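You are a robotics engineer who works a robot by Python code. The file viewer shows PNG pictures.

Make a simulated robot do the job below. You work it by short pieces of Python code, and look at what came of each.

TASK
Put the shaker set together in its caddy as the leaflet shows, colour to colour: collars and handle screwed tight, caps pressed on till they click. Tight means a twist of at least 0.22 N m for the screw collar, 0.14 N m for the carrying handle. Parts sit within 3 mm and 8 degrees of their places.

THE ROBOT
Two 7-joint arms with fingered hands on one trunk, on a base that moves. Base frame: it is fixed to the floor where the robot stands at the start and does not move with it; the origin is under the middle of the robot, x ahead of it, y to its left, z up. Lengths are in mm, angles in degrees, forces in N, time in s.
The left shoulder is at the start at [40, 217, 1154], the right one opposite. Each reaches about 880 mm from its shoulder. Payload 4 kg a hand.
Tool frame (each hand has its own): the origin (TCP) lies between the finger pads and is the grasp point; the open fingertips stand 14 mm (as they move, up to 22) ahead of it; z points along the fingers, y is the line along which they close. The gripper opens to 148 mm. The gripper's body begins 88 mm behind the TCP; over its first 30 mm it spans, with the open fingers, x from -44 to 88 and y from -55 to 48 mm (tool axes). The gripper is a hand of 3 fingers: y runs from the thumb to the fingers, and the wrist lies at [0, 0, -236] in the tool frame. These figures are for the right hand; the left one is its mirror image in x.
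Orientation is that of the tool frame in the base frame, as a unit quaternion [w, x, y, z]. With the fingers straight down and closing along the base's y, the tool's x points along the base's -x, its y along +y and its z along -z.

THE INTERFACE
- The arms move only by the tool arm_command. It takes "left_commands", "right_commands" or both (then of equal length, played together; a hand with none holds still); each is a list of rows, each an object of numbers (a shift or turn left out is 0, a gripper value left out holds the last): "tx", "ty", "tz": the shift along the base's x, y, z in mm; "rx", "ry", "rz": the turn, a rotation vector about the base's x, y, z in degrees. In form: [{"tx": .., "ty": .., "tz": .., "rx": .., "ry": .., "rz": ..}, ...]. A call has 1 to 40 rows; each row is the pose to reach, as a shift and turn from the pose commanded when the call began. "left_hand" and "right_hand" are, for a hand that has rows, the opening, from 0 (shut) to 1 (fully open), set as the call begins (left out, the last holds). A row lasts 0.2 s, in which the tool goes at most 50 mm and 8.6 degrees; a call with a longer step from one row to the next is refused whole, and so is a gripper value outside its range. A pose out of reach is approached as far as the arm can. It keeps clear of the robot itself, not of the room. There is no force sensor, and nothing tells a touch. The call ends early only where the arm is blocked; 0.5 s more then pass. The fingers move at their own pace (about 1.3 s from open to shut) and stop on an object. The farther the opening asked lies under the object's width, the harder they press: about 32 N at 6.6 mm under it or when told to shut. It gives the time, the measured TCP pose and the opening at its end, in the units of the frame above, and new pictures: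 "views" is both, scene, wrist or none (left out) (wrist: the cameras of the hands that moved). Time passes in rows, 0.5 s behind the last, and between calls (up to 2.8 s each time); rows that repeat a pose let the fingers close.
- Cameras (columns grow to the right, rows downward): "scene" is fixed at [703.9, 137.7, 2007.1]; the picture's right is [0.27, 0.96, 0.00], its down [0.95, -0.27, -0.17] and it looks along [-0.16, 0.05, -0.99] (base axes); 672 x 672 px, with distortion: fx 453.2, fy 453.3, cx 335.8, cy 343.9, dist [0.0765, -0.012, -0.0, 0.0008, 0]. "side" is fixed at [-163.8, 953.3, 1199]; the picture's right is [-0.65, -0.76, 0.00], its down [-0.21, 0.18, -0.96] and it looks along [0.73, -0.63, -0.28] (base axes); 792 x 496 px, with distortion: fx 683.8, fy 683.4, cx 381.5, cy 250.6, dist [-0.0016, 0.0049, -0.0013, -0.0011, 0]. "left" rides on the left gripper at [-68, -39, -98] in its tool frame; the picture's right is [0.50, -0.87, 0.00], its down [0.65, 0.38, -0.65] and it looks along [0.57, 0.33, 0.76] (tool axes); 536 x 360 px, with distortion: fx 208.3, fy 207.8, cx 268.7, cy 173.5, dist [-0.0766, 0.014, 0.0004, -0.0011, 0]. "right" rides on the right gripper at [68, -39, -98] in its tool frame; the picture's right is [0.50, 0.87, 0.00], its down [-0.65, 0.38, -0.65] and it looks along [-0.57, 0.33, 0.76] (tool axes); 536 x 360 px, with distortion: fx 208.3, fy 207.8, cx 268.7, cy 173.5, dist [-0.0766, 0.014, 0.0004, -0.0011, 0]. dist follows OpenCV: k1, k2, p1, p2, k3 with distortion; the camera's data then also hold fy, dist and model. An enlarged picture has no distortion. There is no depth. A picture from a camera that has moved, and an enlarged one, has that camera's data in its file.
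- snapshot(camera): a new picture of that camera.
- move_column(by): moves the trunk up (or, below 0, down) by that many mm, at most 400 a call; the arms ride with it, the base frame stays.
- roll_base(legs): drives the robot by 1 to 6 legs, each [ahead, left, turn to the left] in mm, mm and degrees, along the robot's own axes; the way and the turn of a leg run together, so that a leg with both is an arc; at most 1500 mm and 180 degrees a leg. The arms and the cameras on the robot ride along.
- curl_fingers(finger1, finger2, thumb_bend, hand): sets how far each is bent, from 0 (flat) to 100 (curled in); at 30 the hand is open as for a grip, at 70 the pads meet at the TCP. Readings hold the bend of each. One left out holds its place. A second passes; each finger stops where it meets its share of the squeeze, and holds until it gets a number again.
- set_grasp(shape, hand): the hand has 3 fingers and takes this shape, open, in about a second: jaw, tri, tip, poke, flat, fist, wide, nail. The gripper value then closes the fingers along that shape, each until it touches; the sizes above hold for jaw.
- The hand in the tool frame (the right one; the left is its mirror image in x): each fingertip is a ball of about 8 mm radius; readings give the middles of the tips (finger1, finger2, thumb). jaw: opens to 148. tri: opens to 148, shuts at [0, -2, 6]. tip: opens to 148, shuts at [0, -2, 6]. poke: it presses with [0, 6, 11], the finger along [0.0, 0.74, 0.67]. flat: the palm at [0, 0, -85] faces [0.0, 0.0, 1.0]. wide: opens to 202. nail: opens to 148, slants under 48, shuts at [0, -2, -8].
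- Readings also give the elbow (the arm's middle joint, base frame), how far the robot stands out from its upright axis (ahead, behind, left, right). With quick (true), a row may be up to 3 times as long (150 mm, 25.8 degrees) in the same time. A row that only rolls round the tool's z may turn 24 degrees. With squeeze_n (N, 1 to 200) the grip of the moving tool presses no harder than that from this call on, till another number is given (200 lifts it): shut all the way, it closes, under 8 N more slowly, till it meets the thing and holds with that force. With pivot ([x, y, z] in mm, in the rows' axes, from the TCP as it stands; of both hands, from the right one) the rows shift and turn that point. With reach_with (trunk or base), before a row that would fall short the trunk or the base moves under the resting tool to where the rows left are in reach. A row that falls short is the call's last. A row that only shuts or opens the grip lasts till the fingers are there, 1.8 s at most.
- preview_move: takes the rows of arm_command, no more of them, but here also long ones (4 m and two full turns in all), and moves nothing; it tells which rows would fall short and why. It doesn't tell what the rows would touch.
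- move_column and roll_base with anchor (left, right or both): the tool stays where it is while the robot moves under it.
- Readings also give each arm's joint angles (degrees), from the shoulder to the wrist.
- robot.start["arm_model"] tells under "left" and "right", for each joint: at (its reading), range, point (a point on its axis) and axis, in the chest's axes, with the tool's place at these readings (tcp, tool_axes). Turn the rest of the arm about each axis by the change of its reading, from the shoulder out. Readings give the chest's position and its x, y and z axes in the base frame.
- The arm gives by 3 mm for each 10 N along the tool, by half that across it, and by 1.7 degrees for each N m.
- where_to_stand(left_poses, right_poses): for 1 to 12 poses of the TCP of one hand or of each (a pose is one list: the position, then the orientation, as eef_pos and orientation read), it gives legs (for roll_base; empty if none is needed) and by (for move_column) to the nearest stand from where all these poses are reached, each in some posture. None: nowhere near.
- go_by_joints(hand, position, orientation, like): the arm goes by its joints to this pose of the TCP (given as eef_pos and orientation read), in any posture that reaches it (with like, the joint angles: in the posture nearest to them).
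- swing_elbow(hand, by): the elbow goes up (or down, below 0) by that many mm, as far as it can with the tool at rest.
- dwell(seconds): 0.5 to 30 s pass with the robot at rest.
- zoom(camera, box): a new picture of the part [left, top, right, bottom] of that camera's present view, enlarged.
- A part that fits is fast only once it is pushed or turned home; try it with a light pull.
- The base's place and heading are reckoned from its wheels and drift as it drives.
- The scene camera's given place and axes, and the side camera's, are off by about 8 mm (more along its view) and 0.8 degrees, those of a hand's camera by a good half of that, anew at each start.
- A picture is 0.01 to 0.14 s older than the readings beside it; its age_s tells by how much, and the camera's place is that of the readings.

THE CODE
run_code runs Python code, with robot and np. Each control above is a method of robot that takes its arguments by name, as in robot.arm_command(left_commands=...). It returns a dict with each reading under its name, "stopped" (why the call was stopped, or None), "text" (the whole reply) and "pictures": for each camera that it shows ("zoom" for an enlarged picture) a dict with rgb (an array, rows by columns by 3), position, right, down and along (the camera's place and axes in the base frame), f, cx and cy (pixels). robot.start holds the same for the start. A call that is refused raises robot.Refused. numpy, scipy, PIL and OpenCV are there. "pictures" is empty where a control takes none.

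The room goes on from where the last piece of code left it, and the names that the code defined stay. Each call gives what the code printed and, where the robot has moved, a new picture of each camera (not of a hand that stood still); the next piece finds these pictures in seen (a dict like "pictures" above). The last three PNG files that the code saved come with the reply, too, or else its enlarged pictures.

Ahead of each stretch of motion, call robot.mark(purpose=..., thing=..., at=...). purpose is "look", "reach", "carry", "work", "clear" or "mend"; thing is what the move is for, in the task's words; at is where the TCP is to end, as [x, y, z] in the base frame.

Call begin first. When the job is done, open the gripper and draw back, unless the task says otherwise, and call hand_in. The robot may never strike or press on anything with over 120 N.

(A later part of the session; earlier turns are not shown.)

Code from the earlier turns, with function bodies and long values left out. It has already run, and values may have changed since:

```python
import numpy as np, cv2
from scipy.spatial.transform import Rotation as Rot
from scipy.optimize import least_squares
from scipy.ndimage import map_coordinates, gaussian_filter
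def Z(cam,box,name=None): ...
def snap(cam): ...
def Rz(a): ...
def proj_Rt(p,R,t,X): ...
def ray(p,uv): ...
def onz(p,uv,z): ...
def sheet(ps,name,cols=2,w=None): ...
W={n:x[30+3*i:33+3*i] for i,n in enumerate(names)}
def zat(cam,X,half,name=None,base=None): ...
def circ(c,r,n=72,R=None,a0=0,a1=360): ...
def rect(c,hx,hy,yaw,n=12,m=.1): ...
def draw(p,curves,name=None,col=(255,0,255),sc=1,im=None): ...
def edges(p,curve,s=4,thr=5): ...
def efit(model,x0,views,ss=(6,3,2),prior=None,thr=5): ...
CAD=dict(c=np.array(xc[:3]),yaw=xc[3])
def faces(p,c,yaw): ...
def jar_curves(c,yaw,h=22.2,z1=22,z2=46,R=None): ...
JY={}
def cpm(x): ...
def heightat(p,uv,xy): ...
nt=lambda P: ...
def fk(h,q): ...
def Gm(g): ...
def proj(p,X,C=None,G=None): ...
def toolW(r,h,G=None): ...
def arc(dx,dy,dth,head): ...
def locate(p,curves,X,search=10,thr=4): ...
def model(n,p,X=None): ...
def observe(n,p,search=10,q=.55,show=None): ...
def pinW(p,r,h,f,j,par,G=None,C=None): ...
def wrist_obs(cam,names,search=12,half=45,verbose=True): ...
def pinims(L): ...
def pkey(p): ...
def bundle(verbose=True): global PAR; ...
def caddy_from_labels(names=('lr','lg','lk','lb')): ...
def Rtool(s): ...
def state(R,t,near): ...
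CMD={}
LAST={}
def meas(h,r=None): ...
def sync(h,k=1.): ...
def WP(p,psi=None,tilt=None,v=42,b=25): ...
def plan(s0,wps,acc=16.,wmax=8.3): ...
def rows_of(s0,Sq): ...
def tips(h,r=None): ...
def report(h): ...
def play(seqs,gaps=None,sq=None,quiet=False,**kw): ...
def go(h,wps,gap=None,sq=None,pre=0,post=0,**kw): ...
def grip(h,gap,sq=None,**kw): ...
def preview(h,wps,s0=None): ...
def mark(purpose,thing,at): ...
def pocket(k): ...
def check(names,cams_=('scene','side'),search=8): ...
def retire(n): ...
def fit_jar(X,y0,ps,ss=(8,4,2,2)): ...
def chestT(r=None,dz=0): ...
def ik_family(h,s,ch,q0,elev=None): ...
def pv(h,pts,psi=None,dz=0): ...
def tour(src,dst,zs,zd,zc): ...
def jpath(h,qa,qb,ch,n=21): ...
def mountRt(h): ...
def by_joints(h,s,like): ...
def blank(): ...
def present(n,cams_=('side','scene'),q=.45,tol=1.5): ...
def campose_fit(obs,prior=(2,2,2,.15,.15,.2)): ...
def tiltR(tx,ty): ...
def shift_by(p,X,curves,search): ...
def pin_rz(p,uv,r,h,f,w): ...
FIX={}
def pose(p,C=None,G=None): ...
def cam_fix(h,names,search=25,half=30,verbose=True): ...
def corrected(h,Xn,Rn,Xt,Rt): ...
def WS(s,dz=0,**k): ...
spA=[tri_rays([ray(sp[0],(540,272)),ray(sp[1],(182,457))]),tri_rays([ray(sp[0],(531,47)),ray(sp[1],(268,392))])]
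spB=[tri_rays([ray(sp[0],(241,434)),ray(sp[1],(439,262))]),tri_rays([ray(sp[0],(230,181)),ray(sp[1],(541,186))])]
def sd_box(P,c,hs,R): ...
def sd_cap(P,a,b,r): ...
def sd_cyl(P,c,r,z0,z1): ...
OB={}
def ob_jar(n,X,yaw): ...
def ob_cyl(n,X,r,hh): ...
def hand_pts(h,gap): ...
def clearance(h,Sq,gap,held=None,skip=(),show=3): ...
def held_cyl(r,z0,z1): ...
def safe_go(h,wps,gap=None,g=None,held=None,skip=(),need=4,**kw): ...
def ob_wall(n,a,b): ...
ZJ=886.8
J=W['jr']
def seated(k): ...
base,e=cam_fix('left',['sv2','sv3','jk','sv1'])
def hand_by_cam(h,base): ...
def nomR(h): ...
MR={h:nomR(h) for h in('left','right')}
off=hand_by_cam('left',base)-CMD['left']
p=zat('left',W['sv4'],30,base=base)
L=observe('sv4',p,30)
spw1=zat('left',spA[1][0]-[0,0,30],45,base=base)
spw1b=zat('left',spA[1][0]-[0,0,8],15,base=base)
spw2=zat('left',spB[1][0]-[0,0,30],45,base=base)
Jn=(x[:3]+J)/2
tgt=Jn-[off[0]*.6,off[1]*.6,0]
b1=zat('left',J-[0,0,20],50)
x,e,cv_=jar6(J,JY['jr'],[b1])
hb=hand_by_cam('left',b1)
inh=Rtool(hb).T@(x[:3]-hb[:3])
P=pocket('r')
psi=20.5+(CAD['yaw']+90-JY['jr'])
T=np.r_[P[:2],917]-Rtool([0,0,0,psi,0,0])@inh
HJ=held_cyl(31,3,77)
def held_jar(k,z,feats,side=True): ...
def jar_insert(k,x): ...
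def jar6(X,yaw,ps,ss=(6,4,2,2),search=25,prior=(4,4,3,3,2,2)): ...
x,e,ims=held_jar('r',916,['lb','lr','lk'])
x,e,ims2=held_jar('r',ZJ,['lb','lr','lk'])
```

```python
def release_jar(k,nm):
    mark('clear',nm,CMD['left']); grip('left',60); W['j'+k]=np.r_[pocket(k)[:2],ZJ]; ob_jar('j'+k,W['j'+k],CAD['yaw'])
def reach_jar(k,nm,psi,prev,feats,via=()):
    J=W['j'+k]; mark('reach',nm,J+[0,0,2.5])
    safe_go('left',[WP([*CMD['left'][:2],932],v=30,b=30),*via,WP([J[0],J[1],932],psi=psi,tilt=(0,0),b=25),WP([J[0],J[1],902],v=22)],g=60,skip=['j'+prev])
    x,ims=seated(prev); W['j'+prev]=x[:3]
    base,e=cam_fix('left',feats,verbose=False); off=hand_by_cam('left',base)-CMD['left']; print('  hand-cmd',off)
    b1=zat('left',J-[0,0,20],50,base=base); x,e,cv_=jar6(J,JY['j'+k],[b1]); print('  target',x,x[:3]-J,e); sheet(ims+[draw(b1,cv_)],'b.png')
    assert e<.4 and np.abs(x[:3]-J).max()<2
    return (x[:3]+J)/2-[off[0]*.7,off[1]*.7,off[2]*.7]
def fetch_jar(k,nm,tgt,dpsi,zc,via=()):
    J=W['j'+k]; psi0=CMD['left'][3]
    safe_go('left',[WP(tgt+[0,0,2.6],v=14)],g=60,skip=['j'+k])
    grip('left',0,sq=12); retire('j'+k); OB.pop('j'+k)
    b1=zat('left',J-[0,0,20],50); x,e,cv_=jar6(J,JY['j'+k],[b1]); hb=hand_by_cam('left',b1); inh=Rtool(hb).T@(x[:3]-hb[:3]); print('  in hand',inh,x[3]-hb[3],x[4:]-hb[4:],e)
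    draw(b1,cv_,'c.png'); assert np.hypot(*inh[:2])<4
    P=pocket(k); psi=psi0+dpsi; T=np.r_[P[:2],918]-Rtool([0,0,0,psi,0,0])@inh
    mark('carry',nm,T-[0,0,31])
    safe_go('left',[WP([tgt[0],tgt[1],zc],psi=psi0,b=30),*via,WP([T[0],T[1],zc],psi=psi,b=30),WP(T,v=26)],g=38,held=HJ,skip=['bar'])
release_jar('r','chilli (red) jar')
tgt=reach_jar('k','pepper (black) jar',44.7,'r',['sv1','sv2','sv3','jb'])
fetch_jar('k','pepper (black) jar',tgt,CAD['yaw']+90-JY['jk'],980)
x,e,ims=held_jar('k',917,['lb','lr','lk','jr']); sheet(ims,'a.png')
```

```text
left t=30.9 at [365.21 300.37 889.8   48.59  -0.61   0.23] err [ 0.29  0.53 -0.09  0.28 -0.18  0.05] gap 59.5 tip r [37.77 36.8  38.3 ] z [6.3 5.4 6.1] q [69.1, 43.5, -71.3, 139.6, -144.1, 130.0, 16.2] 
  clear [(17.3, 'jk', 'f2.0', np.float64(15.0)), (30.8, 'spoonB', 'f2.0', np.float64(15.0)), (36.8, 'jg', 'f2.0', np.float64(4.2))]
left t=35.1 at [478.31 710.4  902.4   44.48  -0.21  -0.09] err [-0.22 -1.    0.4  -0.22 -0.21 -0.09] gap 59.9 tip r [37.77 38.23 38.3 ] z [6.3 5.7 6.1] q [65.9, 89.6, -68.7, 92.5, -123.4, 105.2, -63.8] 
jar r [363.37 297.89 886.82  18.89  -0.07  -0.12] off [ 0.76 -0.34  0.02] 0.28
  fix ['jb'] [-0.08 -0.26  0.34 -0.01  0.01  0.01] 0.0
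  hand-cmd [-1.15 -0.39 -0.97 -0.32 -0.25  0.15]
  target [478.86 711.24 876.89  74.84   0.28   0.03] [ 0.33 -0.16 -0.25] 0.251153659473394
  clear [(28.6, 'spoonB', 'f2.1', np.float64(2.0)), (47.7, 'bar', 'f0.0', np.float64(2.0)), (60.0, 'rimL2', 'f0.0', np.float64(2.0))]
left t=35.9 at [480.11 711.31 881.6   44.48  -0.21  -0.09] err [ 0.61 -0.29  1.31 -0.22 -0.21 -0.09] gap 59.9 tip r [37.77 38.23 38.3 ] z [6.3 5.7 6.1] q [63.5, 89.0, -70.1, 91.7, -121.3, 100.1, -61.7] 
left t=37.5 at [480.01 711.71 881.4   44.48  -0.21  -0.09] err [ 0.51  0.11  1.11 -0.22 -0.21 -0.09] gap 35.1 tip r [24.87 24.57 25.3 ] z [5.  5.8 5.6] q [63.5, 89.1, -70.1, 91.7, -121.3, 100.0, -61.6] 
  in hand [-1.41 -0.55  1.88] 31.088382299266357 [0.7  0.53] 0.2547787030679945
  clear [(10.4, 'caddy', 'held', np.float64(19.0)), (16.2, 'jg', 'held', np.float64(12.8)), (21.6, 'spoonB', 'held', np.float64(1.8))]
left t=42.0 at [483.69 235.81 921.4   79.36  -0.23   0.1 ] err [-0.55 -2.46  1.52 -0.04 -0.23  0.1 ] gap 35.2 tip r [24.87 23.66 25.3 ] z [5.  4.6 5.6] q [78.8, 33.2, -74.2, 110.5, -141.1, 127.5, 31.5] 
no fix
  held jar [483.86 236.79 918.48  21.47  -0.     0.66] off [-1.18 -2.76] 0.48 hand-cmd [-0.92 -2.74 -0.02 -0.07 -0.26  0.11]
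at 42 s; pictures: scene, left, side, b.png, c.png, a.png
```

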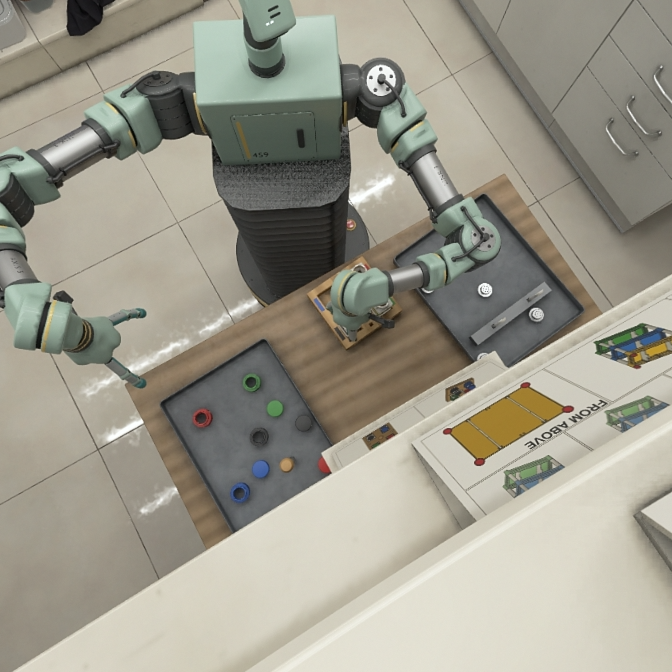

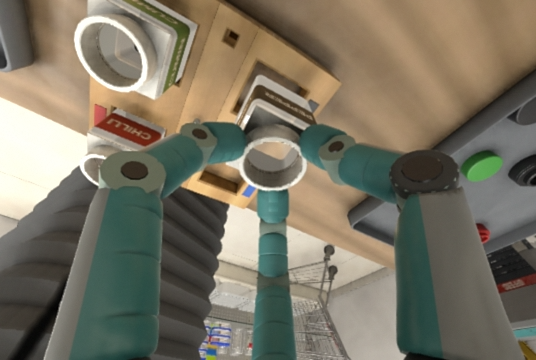

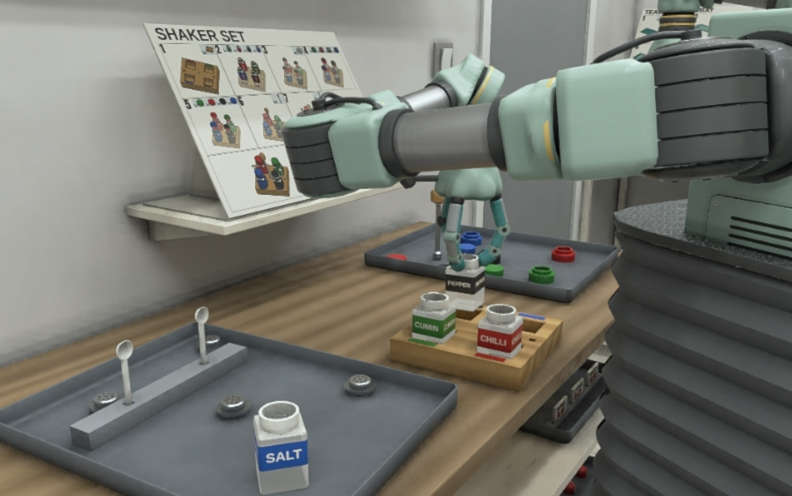

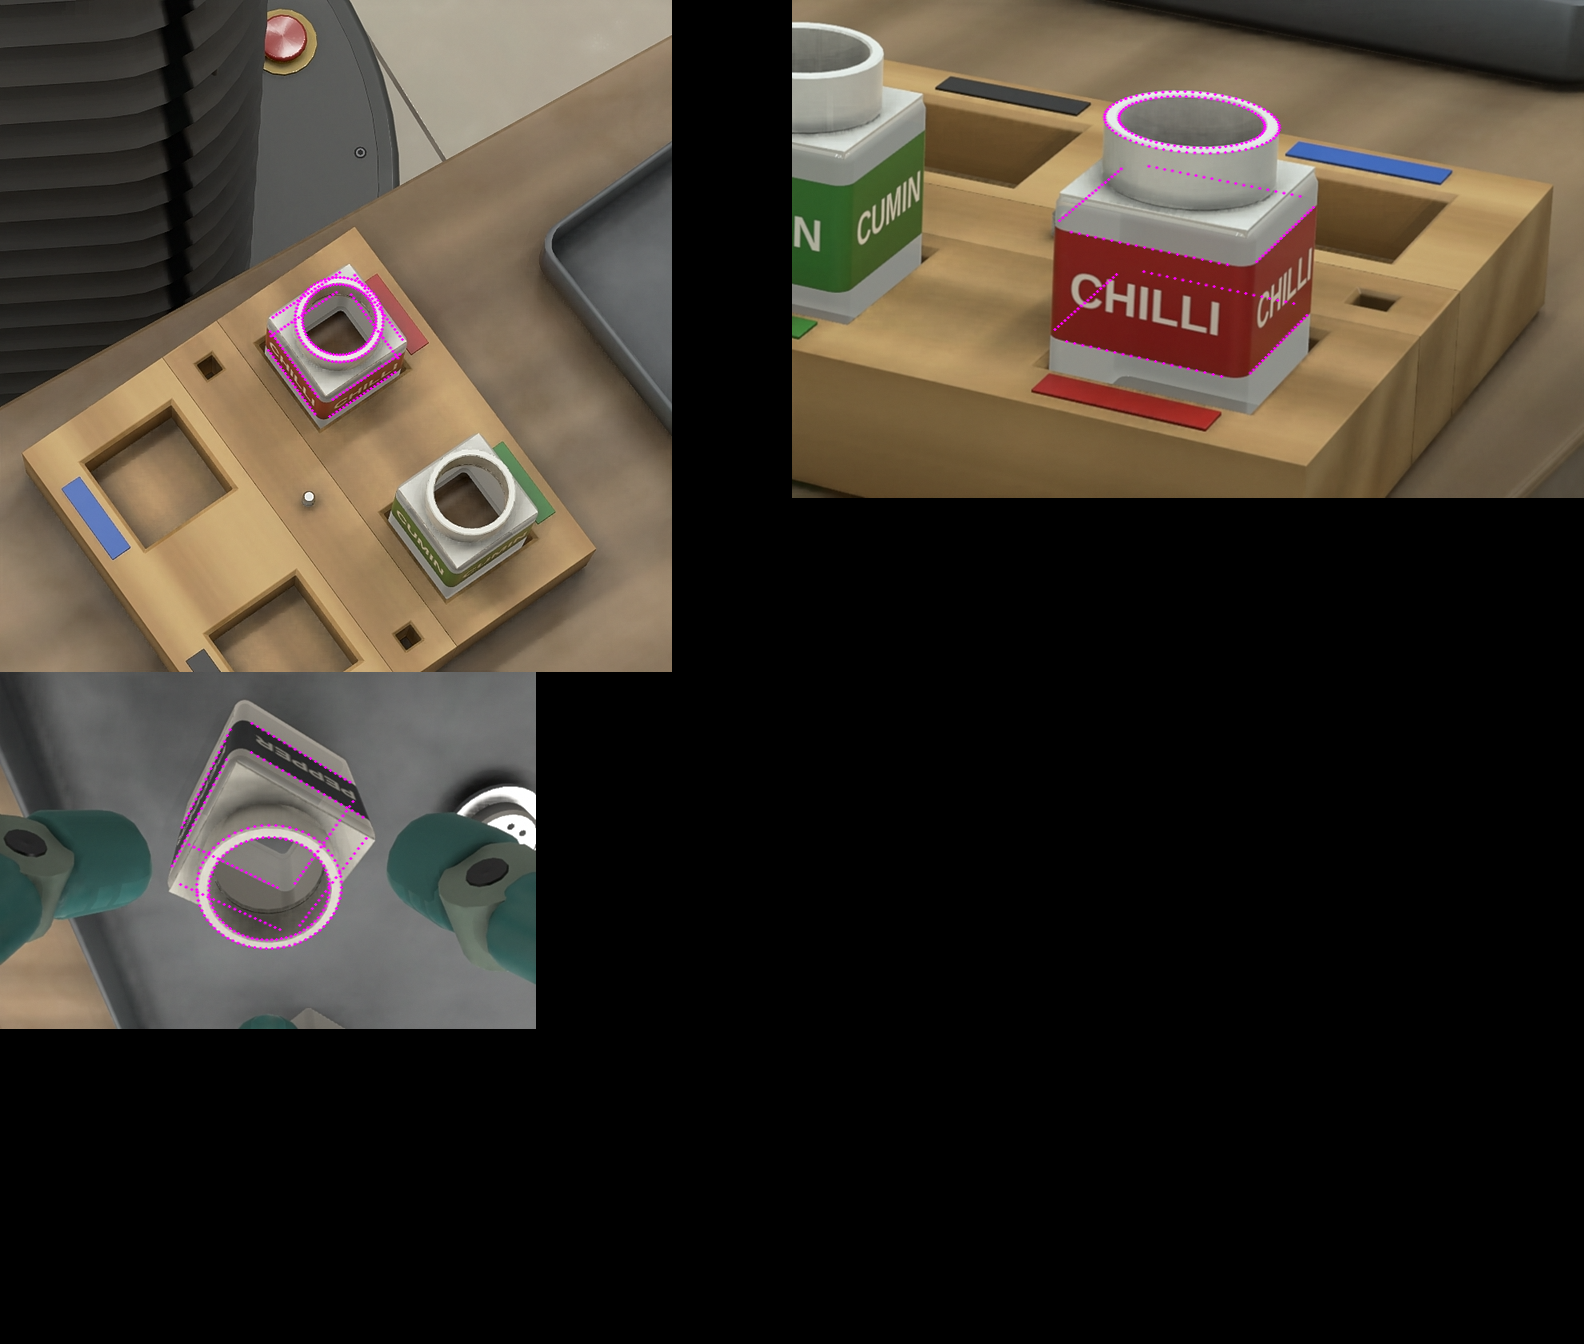

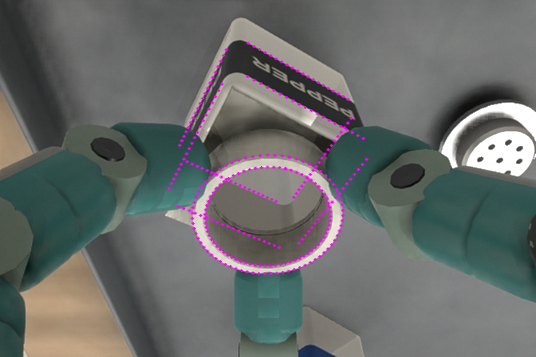

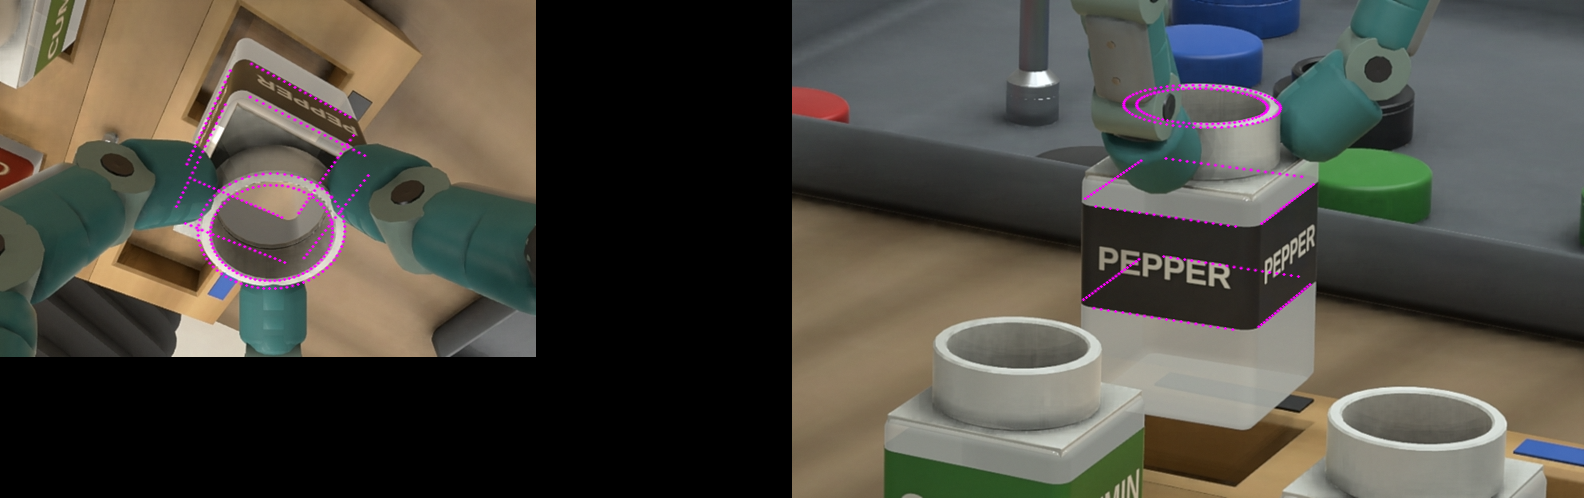

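```python
lib9=r'''
def hand_spheres(h):
    r=LAST['r']; P,Rr,N=hand_pts(h,r[h+'_finger_gap']); k=np.array([n[0]=='f' for n in N]); s=meas(h)
    P=P[k]; Rr=Rr[k]; P=np.vstack([P,(P[:-1]+P[1:])[np.linalg.norm(P[1:]-P[:-1],axis=1)<20]/2]); Rr=np.full(len(P),12.5)
    return P@Rtool(s).T+s[:3],Rr
def visible(o,X,sph=None,obs=()):
    d=X-o; L=np.linalg.norm(d,axis=1); u=d/L[:,None]; ok=np.ones(len(X),bool)
    if sph is not None:
        C=sph[0]-o; s=u@C.T; dd=np.sqrt(np.maximum((C*C).sum(1)[None]-s*s,0)); ok&=~((dd<sph[1][None])&(s>0)&(s<L[:,None])).any(1)
    ks=np.arange(4,170,3.); Q=(X[:,None]-u[:,None]*ks[None,:,None]).reshape(-1,3)
    for f in obs: ok&=~((f(Q).reshape(len(X),-1)<0.7)&(ks[None]<L[:,None])).any(1)
    return ok
def caddy_static():
    c=CAD['c']; y=CAD['yaw']; R=Rz(y); o=rect(c,92,92,y,60,.03)
    for n in ['lr','lg','lk','lb']: o+=rect(c+R@dict(lr=[-48,82,.8],lg=[48,82,.8],lk=[48,-82,.8],lb=[-48,-82,.8])[n],20.1,5.1,y,12,.15)
    return o
def cam_fix2(h,curves,obs=(),tiles=None,prior=(1.2,1.2,1.2,.12,.12,.15),show=None):
    base=snap(h); FIX.pop(pkey(base),None); key=pkey(base)
    ps=[Z(h,b) for b in (tiles or [[0,0,268,180],[268,0,536,180],[134,0,402,180],[134,120,402,300],[0,120,268,300],[268,120,536,300]])]
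    sph=hand_spheres(h); o=pose(base)[1]; vis=[visible(o,c,sph,obs)&((c-o)@pose(base)[0][:,2]>25) for c in curves]
    e=np.zeros(6)
    for s in (9,5,3,2):
        FIX[key]=e; M=[]
        for p in ps:
            for c,v in zip(curves,vis):
                if v.sum()<2: continue
                ok,m,N=edges(p,c,s,5); ok&=v
                if ok.sum(): M.append((p,c[ok],m[ok],N[ok]))
        n=sum(len(m[1]) for m in M)
        if n<30: FIX.pop(key); print('  no fix',n); return base,None
        def f(x):
            FIX[key]=x; return np.r_[np.concatenate([np.sum((proj(p,c)-m)*N,1) for p,c,m,N in M]),x/np.array(prior)*np.sqrt(n/60)*.3]
        so=least_squares(f,e,loss='cauchy',f_scale=.6 if s<5 else 1.5,x_scale=prior); e=so.x
    FIX[key]=e; print('  fix2',e,'n',n,'med',round(float(np.median(np.abs(so.fun[:-6]))),2))
    if show: sheet([draw(p,[c[v] for c,v in zip(curves,vis) if v.any()]) for p in ps],show,cols=3)
    return base,e
'''
exec(lib9)
PLACED='gr'
def held_jar(k,z,side=True,show=None):
    Xj=np.r_[pocket(k)[:2],z]; ob_jar('tmp',Xj,CAD['yaw']); obs=[OB.pop('tmp')]+[OB['j'+q] for q in PLACED]
    cur=caddy_static()+[circ(W['j'+q]+[0,0,0],r_) for q in PLACED for r_ in(19,15.85)]
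    base,e=cam_fix2('left',cur,obs,show=show)
    ps=[zat('left',Xj-[0,0,20],50,base=base)]+([zat('side',Xj-[0,0,35],55)] if side else [])
    x,e,cv_=jar6(Xj,CAD['yaw'],ps); print('  held jar',x,'off',x[:2]-Xj[:2],round(e,2),'hand-cmd',hand_by_cam('left',base)-CMD['left']); return x,e,[draw(p,cv_) for p in ps]
x,e,ims=held_jar('k',918,show='b.png'); sheet(ims,'a.png')
```

```text
fix2 [-0.22 -0.94  0.57  0.08 -0.21  0.09] n 522 med 0.26
  held jar [484.55 236.03 918.17  21.11  -0.15   0.82] off [-0.49 -3.53] 0.49 hand-cmd [-0.74 -3.63  0.31  0.03 -0.18 -0.1 ]
at 42 s; pictures: b.png, a.png
```

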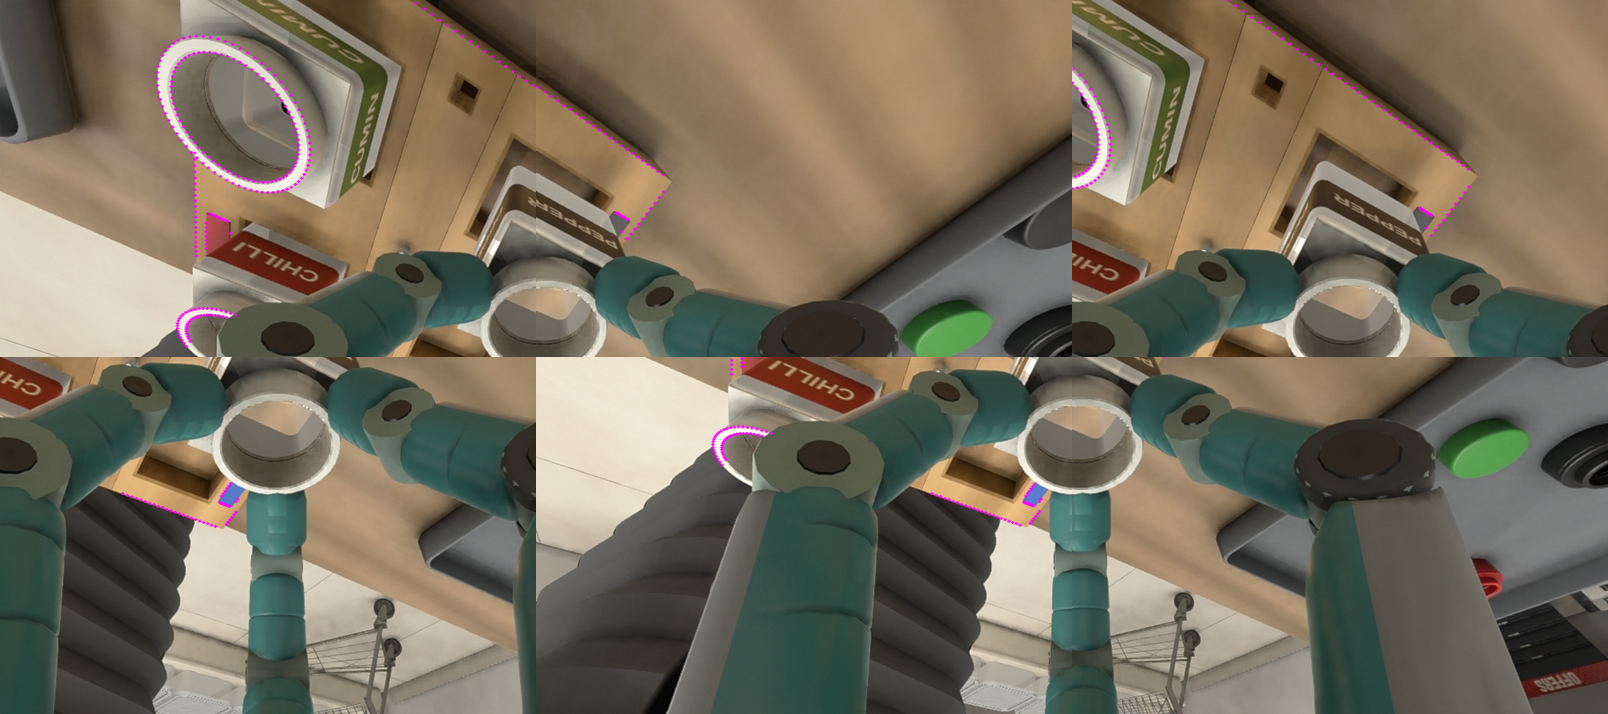

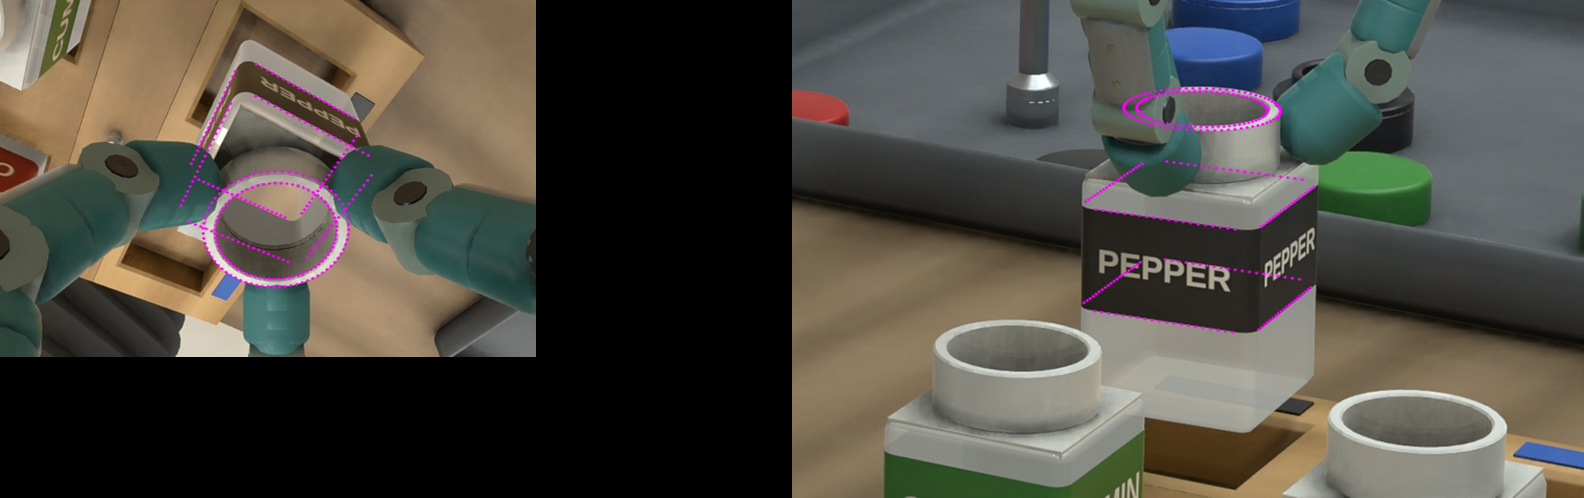

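```python
P=pocket('k'); s=corrected('left',x[:3],tiltR(x[4],x[5])@Rz(x[3]),np.r_[P[:2],ZJ],Rz(CAD['yaw'])); print(s)
go('left',[WS(s,22,v=10)])
x,e,ims=held_jar('k',ZJ+22); sheet(ims,'a.png')
assert e<.6 and np.hypot(*(x[:2]-P[:2]))<4 and np.abs(x[4:]).max()<3
s=corrected('left',x[:3],tiltR(x[4],x[5])@Rz(x[3]),np.r_[P[:2],ZJ],Rz(CAD['yaw'])); print(s)
go('left',[WS(s,17,v=4,b=2),WS(s,12,v=6,b=3),WS(s,-.5,v=9)])
x,e,ims2=held_jar('k',ZJ); sheet(ims+ims2,'a.png')
```

```text
[484.77 241.81 888.51  77.67   0.12  -0.83]
left t=43.6 at [483.78 241.71 910.3   77.89   0.34  -0.61] err [-0.98 -0.1  -0.21  0.22  0.22  0.22] gap 35.2 tip r [25.95 22.23 24.91] z [6. 5. 5.] q [78.2, 34.0, -75.3, 111.1, -141.9, 126.2, 30.3] 
  fix2 [-0.51 -1.97 -0.14  0.06 -0.27  0.21] n 469 med 0.25
  held jar [485.98 241.27 908.6   19.27   0.38   0.03] off [0.94 1.71] 0.25 hand-cmd [ 0.09 -1.91  0.08  0.08  0.15 -0.08]
[483.83 240.1  888.71  77.79  -0.25  -0.85]
left t=44.9 at [484.39 239.21 889.2   77.89  -0.26  -0.95] err [ 0.56 -0.89  0.99  0.1  -0.01 -0.1 ] gap 35.1 tip r [24.66 23.61 24.91] z [5.  4.5 5. ] q [75.2, 34.2, -75.5, 111.5, -143.6, 123.6, 31.7] 
  fix2 [ 0.46 -1.86  0.04  0.11 -0.23  0.02] n 536 med 0.25
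  held jar [484.74 239.99 886.82  19.31   0.31  -0.17] off [-0.3   0.44] 0.3 hand-cmd [-0.14 -1.29  0.27 -0.01 -0.08 -0.4 ]
at 45 s; pictures: scene, left, side, a.png
```

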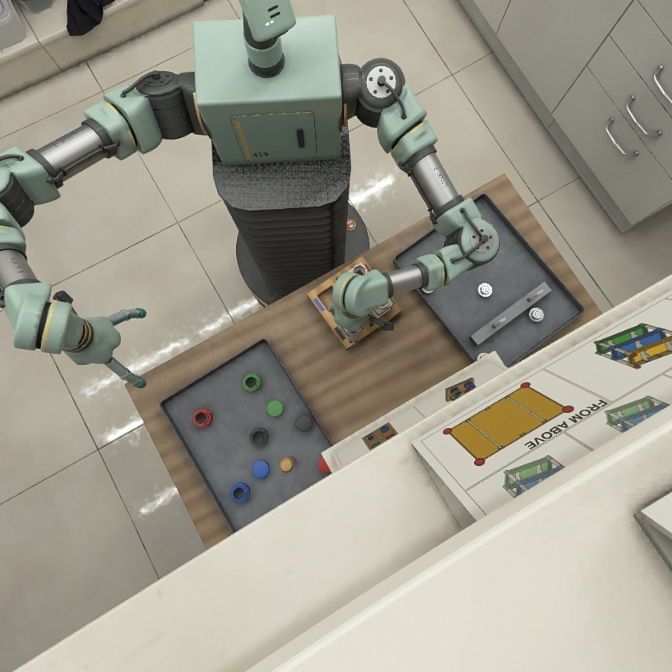

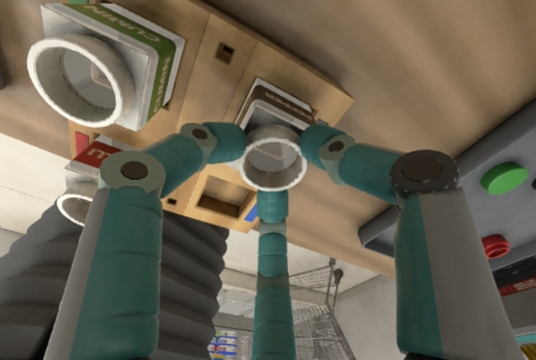

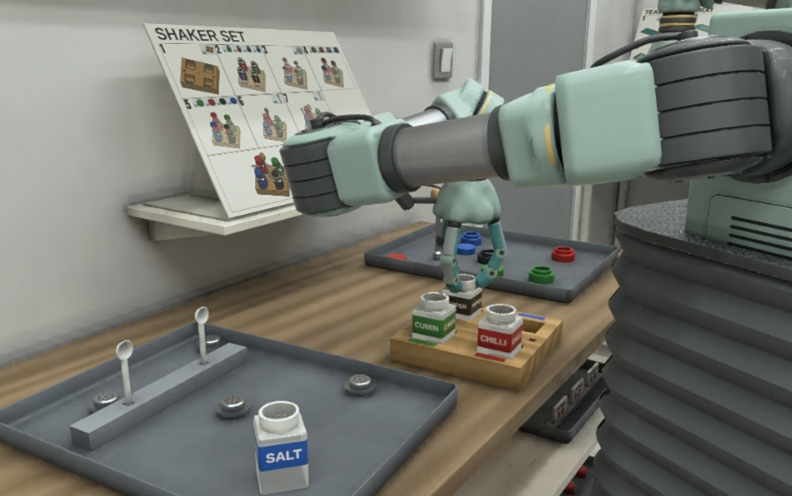

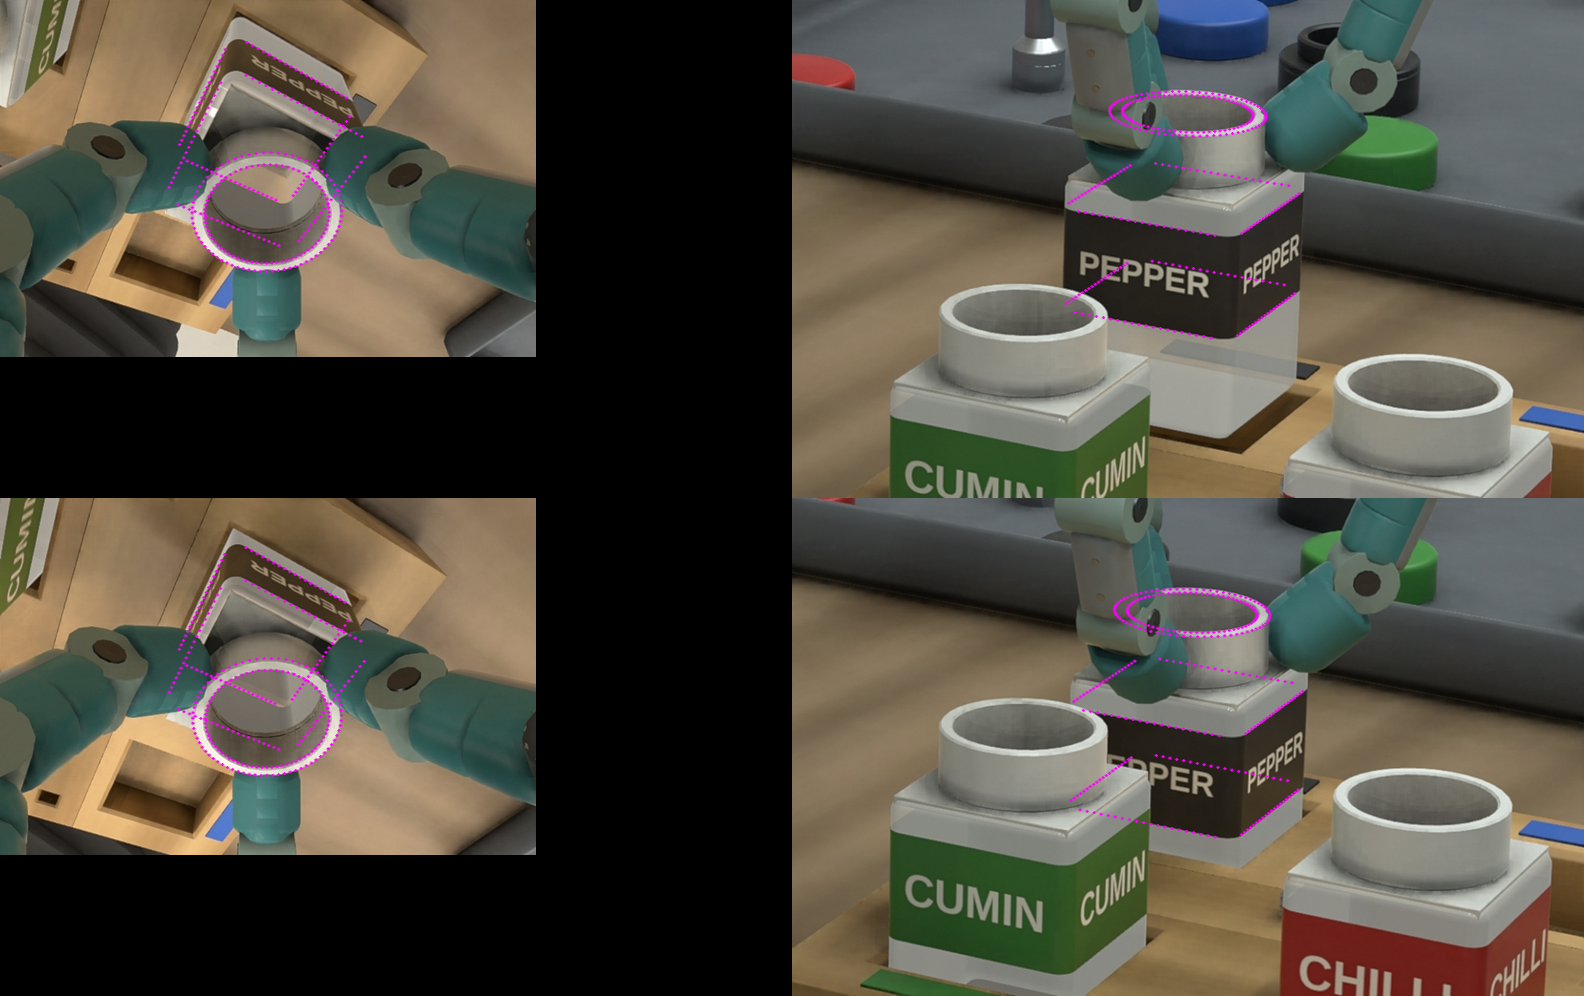

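```python
def fetch_jar(k,nm,tgt,dpsi,zc,via=()):
    J=W['j'+k]; psi0=CMD['left'][3]
    safe_go('left',[WP(tgt+[0,0,2.0],v=14)],g=60,skip=['j'+k])
    grip('left',0,sq=12); retire('j'+k); OB.pop('j'+k)
    b1=zat('left',J-[0,0,20],50); x,e,cv_=jar6(J,JY['j'+k],[b1]); hb=hand_by_cam('left',b1); inh=Rtool(hb).T@(x[:3]-hb[:3]); print('  in hand',inh,x[3]-hb[3],x[4:]-hb[4:],e)
    assert np.hypot(*inh[:2])<4
    P=pocket(k); psi=psi0+dpsi; T=np.r_[P[:2],914]-Rtool([0,0,0,psi,0,0])@inh
    mark('carry',nm,T-[0,0,27])
    safe_go('left',[WP([tgt[0],tgt[1],zc],psi=psi0,b=30),*via,WP([T[0],T[1],zc],psi=psi,b=30),WP(T+[0,0,14],v=26,b=4),WP(T,v=7)],g=38,held=HJ,skip=['bar'])
release_jar('k','pepper (black) jar'); PLACED='grk'
tgt=reach_jar('b','salt (blue) jar',65.1,'k',['sv1','sv2','sv3'])
fetch_jar('b','salt (blue) jar',tgt,CAD['yaw']+90-JY['jb'],980)
x,e,ims=held_jar('b',914); sheet(ims,'a.png')
```

```text
left t=46.3 at [484.19 239.61 888.1   77.89  -0.26  -0.95] err [ 0.36 -0.49 -0.11  0.1  -0.01 -0.1 ] gap 61.3 tip r [37.88 39.53 38.5 ] z [5.7 5.9 6.3] q [75.1, 34.2, -75.6, 111.5, -143.6, 123.5, 31.7] 
  clear [(14.8, 'jg', 'f0.1', np.float64(0.0)), (17.3, 'jb', 'f2.0', np.float64(15.0)), (39.9, 'caddy', 'f0.0', np.float64(0.0))]
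left t=50.4 at [340.39 649.94 903.9   65.     0.07   0.32] err [-0.16  1.58  1.9  -0.1   0.07  0.32] gap 60.9 tip r [37.88 38.13 38.5 ] z [5.7 5.7 6.3] q [68.2, 107.8, -77.8, 126.9, -118.5, 94.8, -21.6] 
jar k [484.74 239.77 886.88  19.37  -0.06  -0.05] off [-0.3   0.21  0.08] 0.27
  fix ['sv1'] [-0.47 -0.18  0.14 -0.01  0.01 -0.02] 0.0
  hand-cmd [ 0.33  0.97  0.05 -0.27 -0.09  0.39]
  target [341.64 648.29 877.12  64.98  -0.03  -0.24] [ 1.1  -0.06  0.05] 0.25326303547316675
  clear [(61.8, 'rimL2', 'f0.0', np.float64(2.0)), (63.6, 'rimL3', 'f1.0', np.float64(2.0)), (131.0, 'spoonB', 'cam', np.float64(2.0))]
left t=51.2 at [340.99 647.84 879.5   65.16   0.01   0.41] err [0.13 0.19 0.45 0.06 0.01 0.41] gap 60.9 tip r [37.88 38.13 38.5 ] z [5.7 5.7 6.3] q [67.2, 106.7, -81.7, 126.5, -119.3, 89.8, -18.7] 
left t=52.9 at [340.99 647.74 879.2   65.     0.01   0.41] err [ 0.13  0.09  0.15 -0.1   0.01  0.41] gap 36.1 tip r [24.34 23.67 24.01] z [5.5 5.5 4.6] q [67.2, 106.7, -81.7, 126.6, -119.4, 89.8, -18.7] 
  in hand [-0.63 -0.31  1.68] 0.15234143383348453 [0.42 0.57] 0.24257352755887818
  clear [(6.2, 'caddy', 'held', np.float64(20.0)), (16.2, 'jr', 'held', np.float64(14.2)), (29.4, 'jg', 'held', np.float64(12.5))]
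left t=58.1 at [393.93 206.8  916.7  109.13  -0.23  -0.12] err [-0.48 -0.18  1.02 -0.22 -0.23 -0.12] gap 36.2 tip r [24.34 23.67 24.01] z [5.5 5.5 4.6] q [77.1, 28.0, -74.9, 125.6, -141.8, 130.3, 79.4] 
  fix2 [-3.51  2.13 -0.52 -1.04 -1.04  0.21] n 260 med 0.42
  held jar [392.55 209.05 914.08  19.3    0.22   0.45] off [-1.94  1.37] 0.47 hand-cmd [-1.86  1.54 -0.9  -0.15 -1.53 -1.07]
at 58 s; pictures: scene, left, side, b.png, a.png
```

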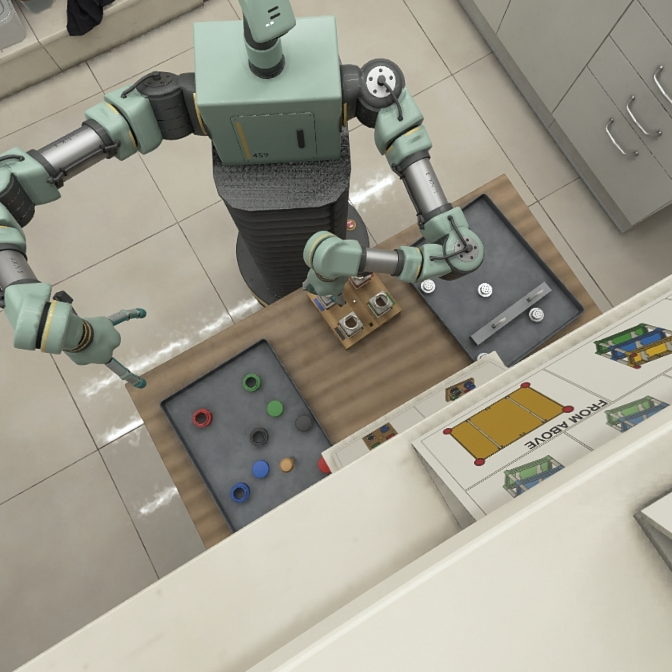

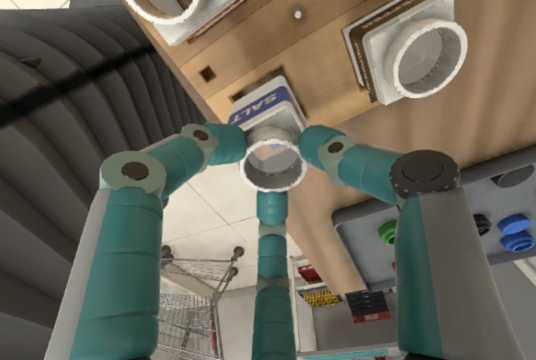

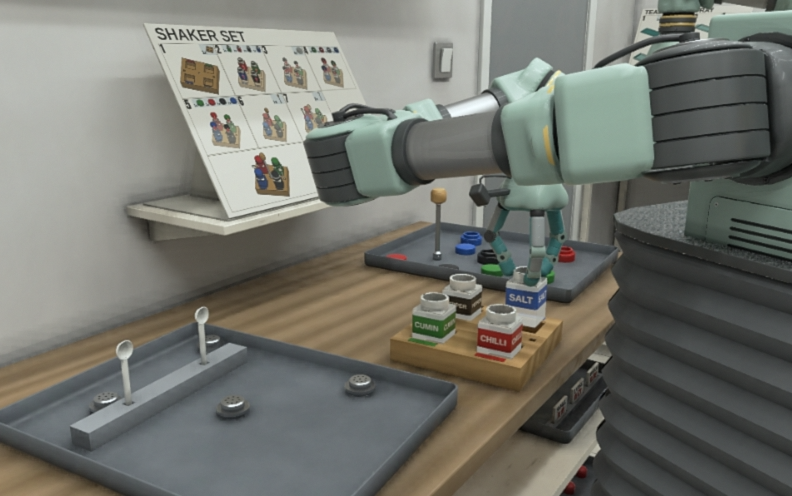

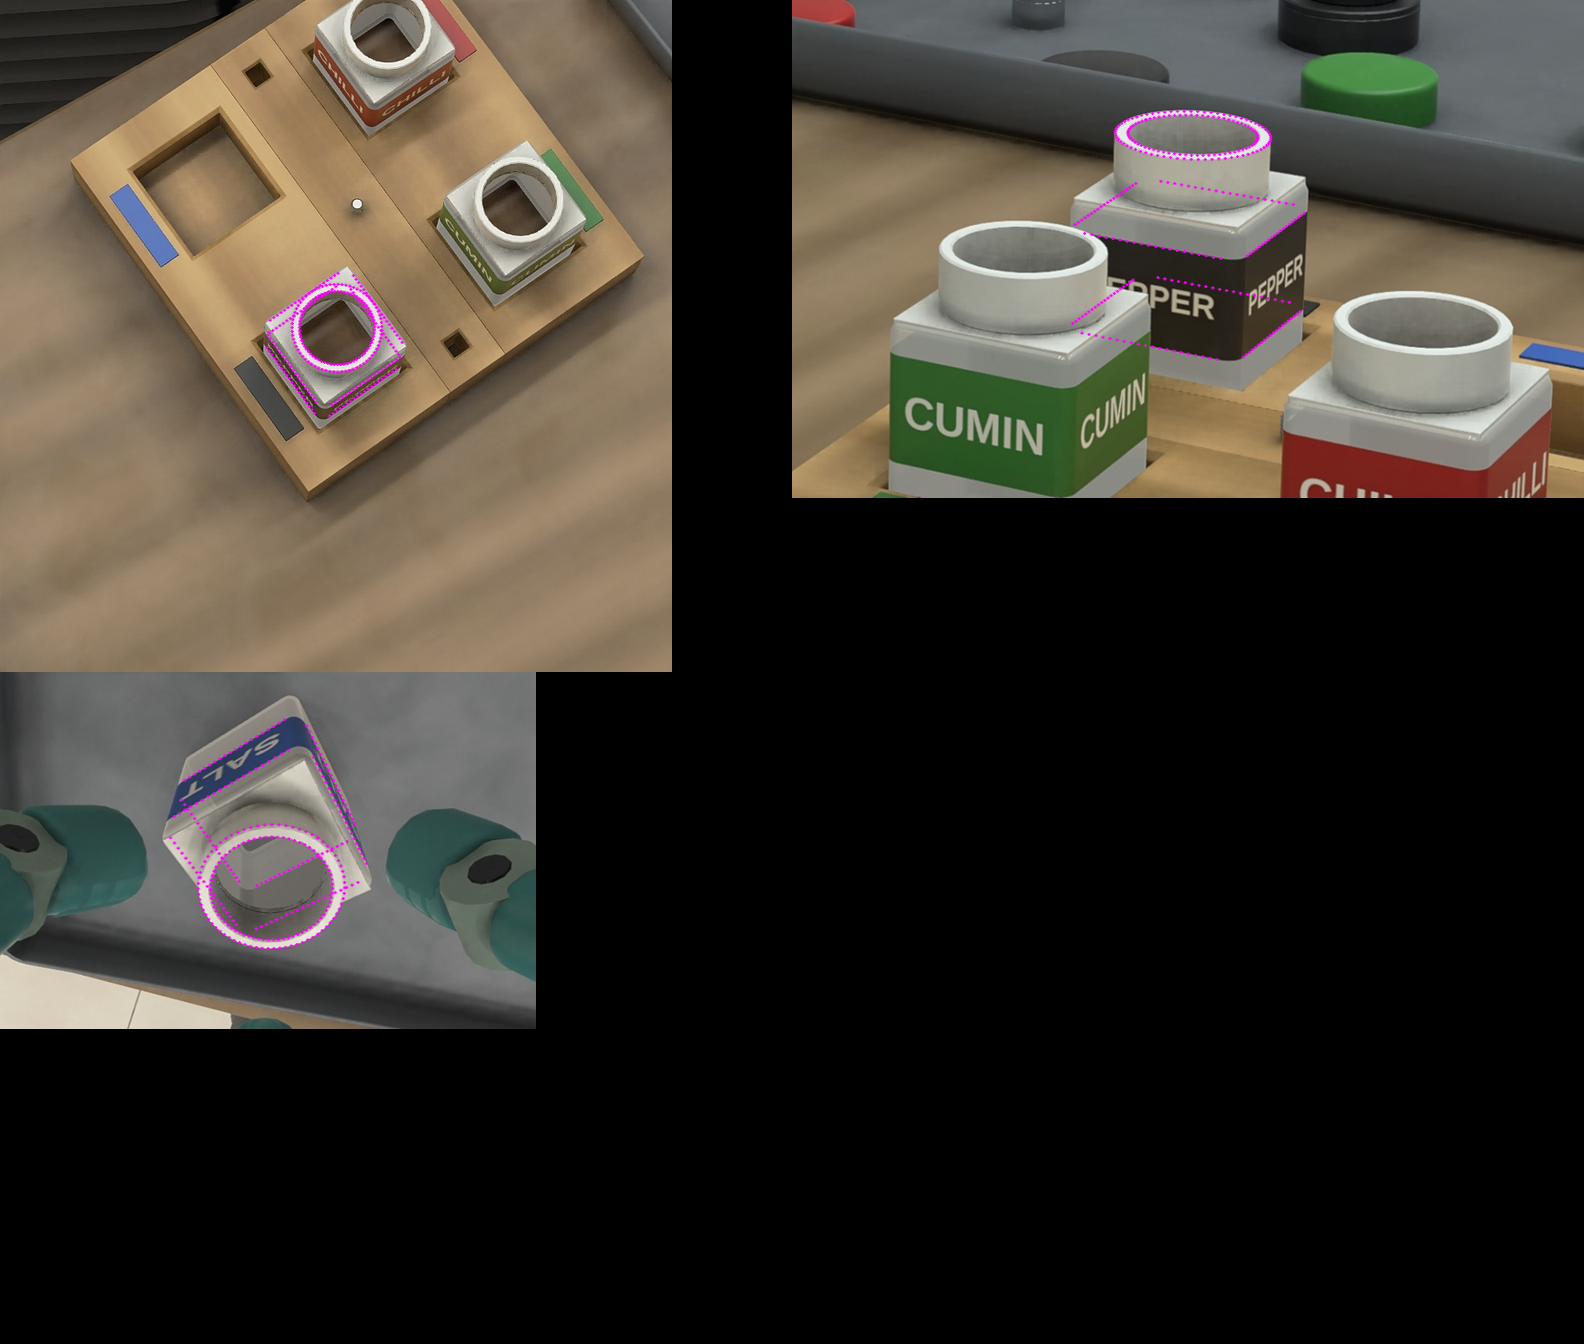

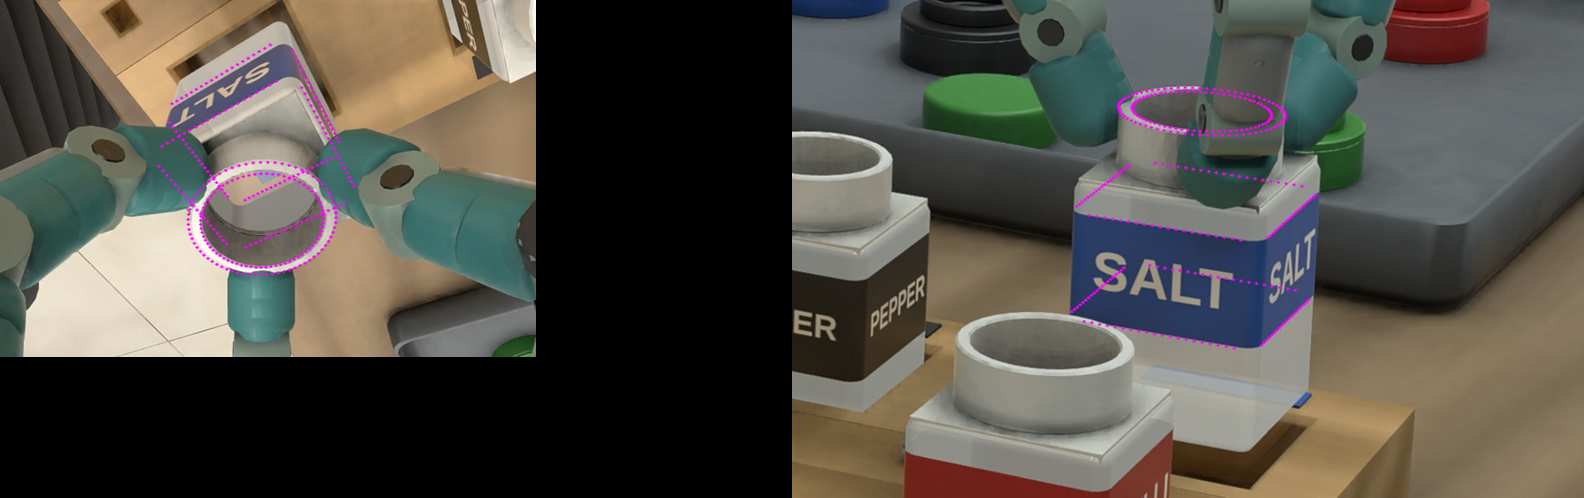

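```python
lib10=r'''
def cam_fix2(h,curves,obs=(),tiles=None,prior=(1.2,1.2,1.2,.1,.1,.12),show=None):
    base=snap(h); FIX.pop(pkey(base),None); key=pkey(base)
    ps=[Z(h,b) for b in (tiles or [[0,0,268,180],[268,0,536,180],[134,0,402,180],[134,120,402,300],[0,120,268,300],[268,120,536,300]])]
    sph=hand_spheres(h); o=pose(base)[1]; vis=[visible(o,c,sph,obs)&((c-o)@pose(base)[0][:,2]>25) for c in curves]
    # coarse search over the camera's place
    PT_=[]
    for p in ps:
        p['_g']=gaussian_filter(np.asarray(p['rgb'],float),(0.8,0.8,0)); gy,gx=np.gradient(gaussian_filter(p['_g'],(.8,.8,0)),axis=(0,1)); X=[];N=[]
        for c,v in zip(curves,vis):
            uv=proj(p,c); T=np.gradient(uv,axis=0); T/=np.linalg.norm(T,axis=1)[:,None]+1e-9
            v=v&(uv[:,0]>12)&(uv[:,0]<524)&(uv[:,1]>12)&(uv[:,1]<345); X.append(c[v]); N.append(np.c_[-T[:,1],T[:,0]][v])
        X=np.vstack(X)
        if len(X): PT_.append((p,X,np.vstack(N),gx,gy,*pose(p)))
    def score(d):
        s=0;n=0
        for p,X,N,gx,gy,R,t in PT_:
            q=np.rint(proj_Rt(p,R,t+d,X)).astype(int); u=np.clip(q[:,0],0,gx.shape[1]-1); v=np.clip(q[:,1],0,gx.shape[0]-1)
            s+=np.sqrt(np.linalg.norm(gx[v,u]*N[:,:1]+gy[v,u]*N[:,1:],axis=1)).sum(); n+=len(X)
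        return s/max(n,1)*(1-.004*d@d)
    k=np.arange(-3,3.1,.5); D=np.array(np.meshgrid(k,k,k[2:-2])).reshape(3,-1).T
    e=np.r_[D[np.argmax([score(d) for d in D])],0,0,0]
    for s in (3,2,2):
        FIX[key]=e; M=[]
        for p in ps:
            for c,v in zip(curves,vis):
                if v.sum()<2: continue
                ok,m,N=edges(p,c,s,5); ok&=v
                if ok.sum(): M.append((p,c[ok],m[ok],N[ok]))
        n=sum(len(m[1]) for m in M)
        if n<30: FIX.pop(key); print('  no fix',n); return base,None
        def f(x):
            FIX[key]=x; r=np.concatenate([np.sum((proj(p,c)-m)*N,1) for p,c,m,N in M]); r=np.sign(r)*.6*np.sqrt(np.log1p((r/.6)**2))
            return np.r_[r,x/np.array(prior)*np.sqrt(n/20)*.35]
        so=least_squares(f,e,x_scale=prior); e=so.x
    FIX[key]=e; print('  fix2',e,'n',n,'med',round(float(np.median(np.abs(so.fun[:-6]))),2))
    if show: sheet([draw(p,[c[v] for c,v in zip(curves,vis) if v.any()]) for p in ps],show,cols=3)
    return base,e
'''
exec(lib10)
x,e,ims=held_jar('b',914,show='b.png'); sheet(ims,'a.png')
```

```text
fix2 [ 0.39 -2.56  0.8   0.16 -0.13 -0.02] n 396 med 0.25
  held jar [394.88 206.01 912.83  19.07  -0.14   0.47] off [ 0.39 -1.67] 0.47 hand-cmd [ 0.37 -1.3  -0.96 -0.38 -0.33 -0.15]
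at 58 s; pictures: b.png, a.png
```

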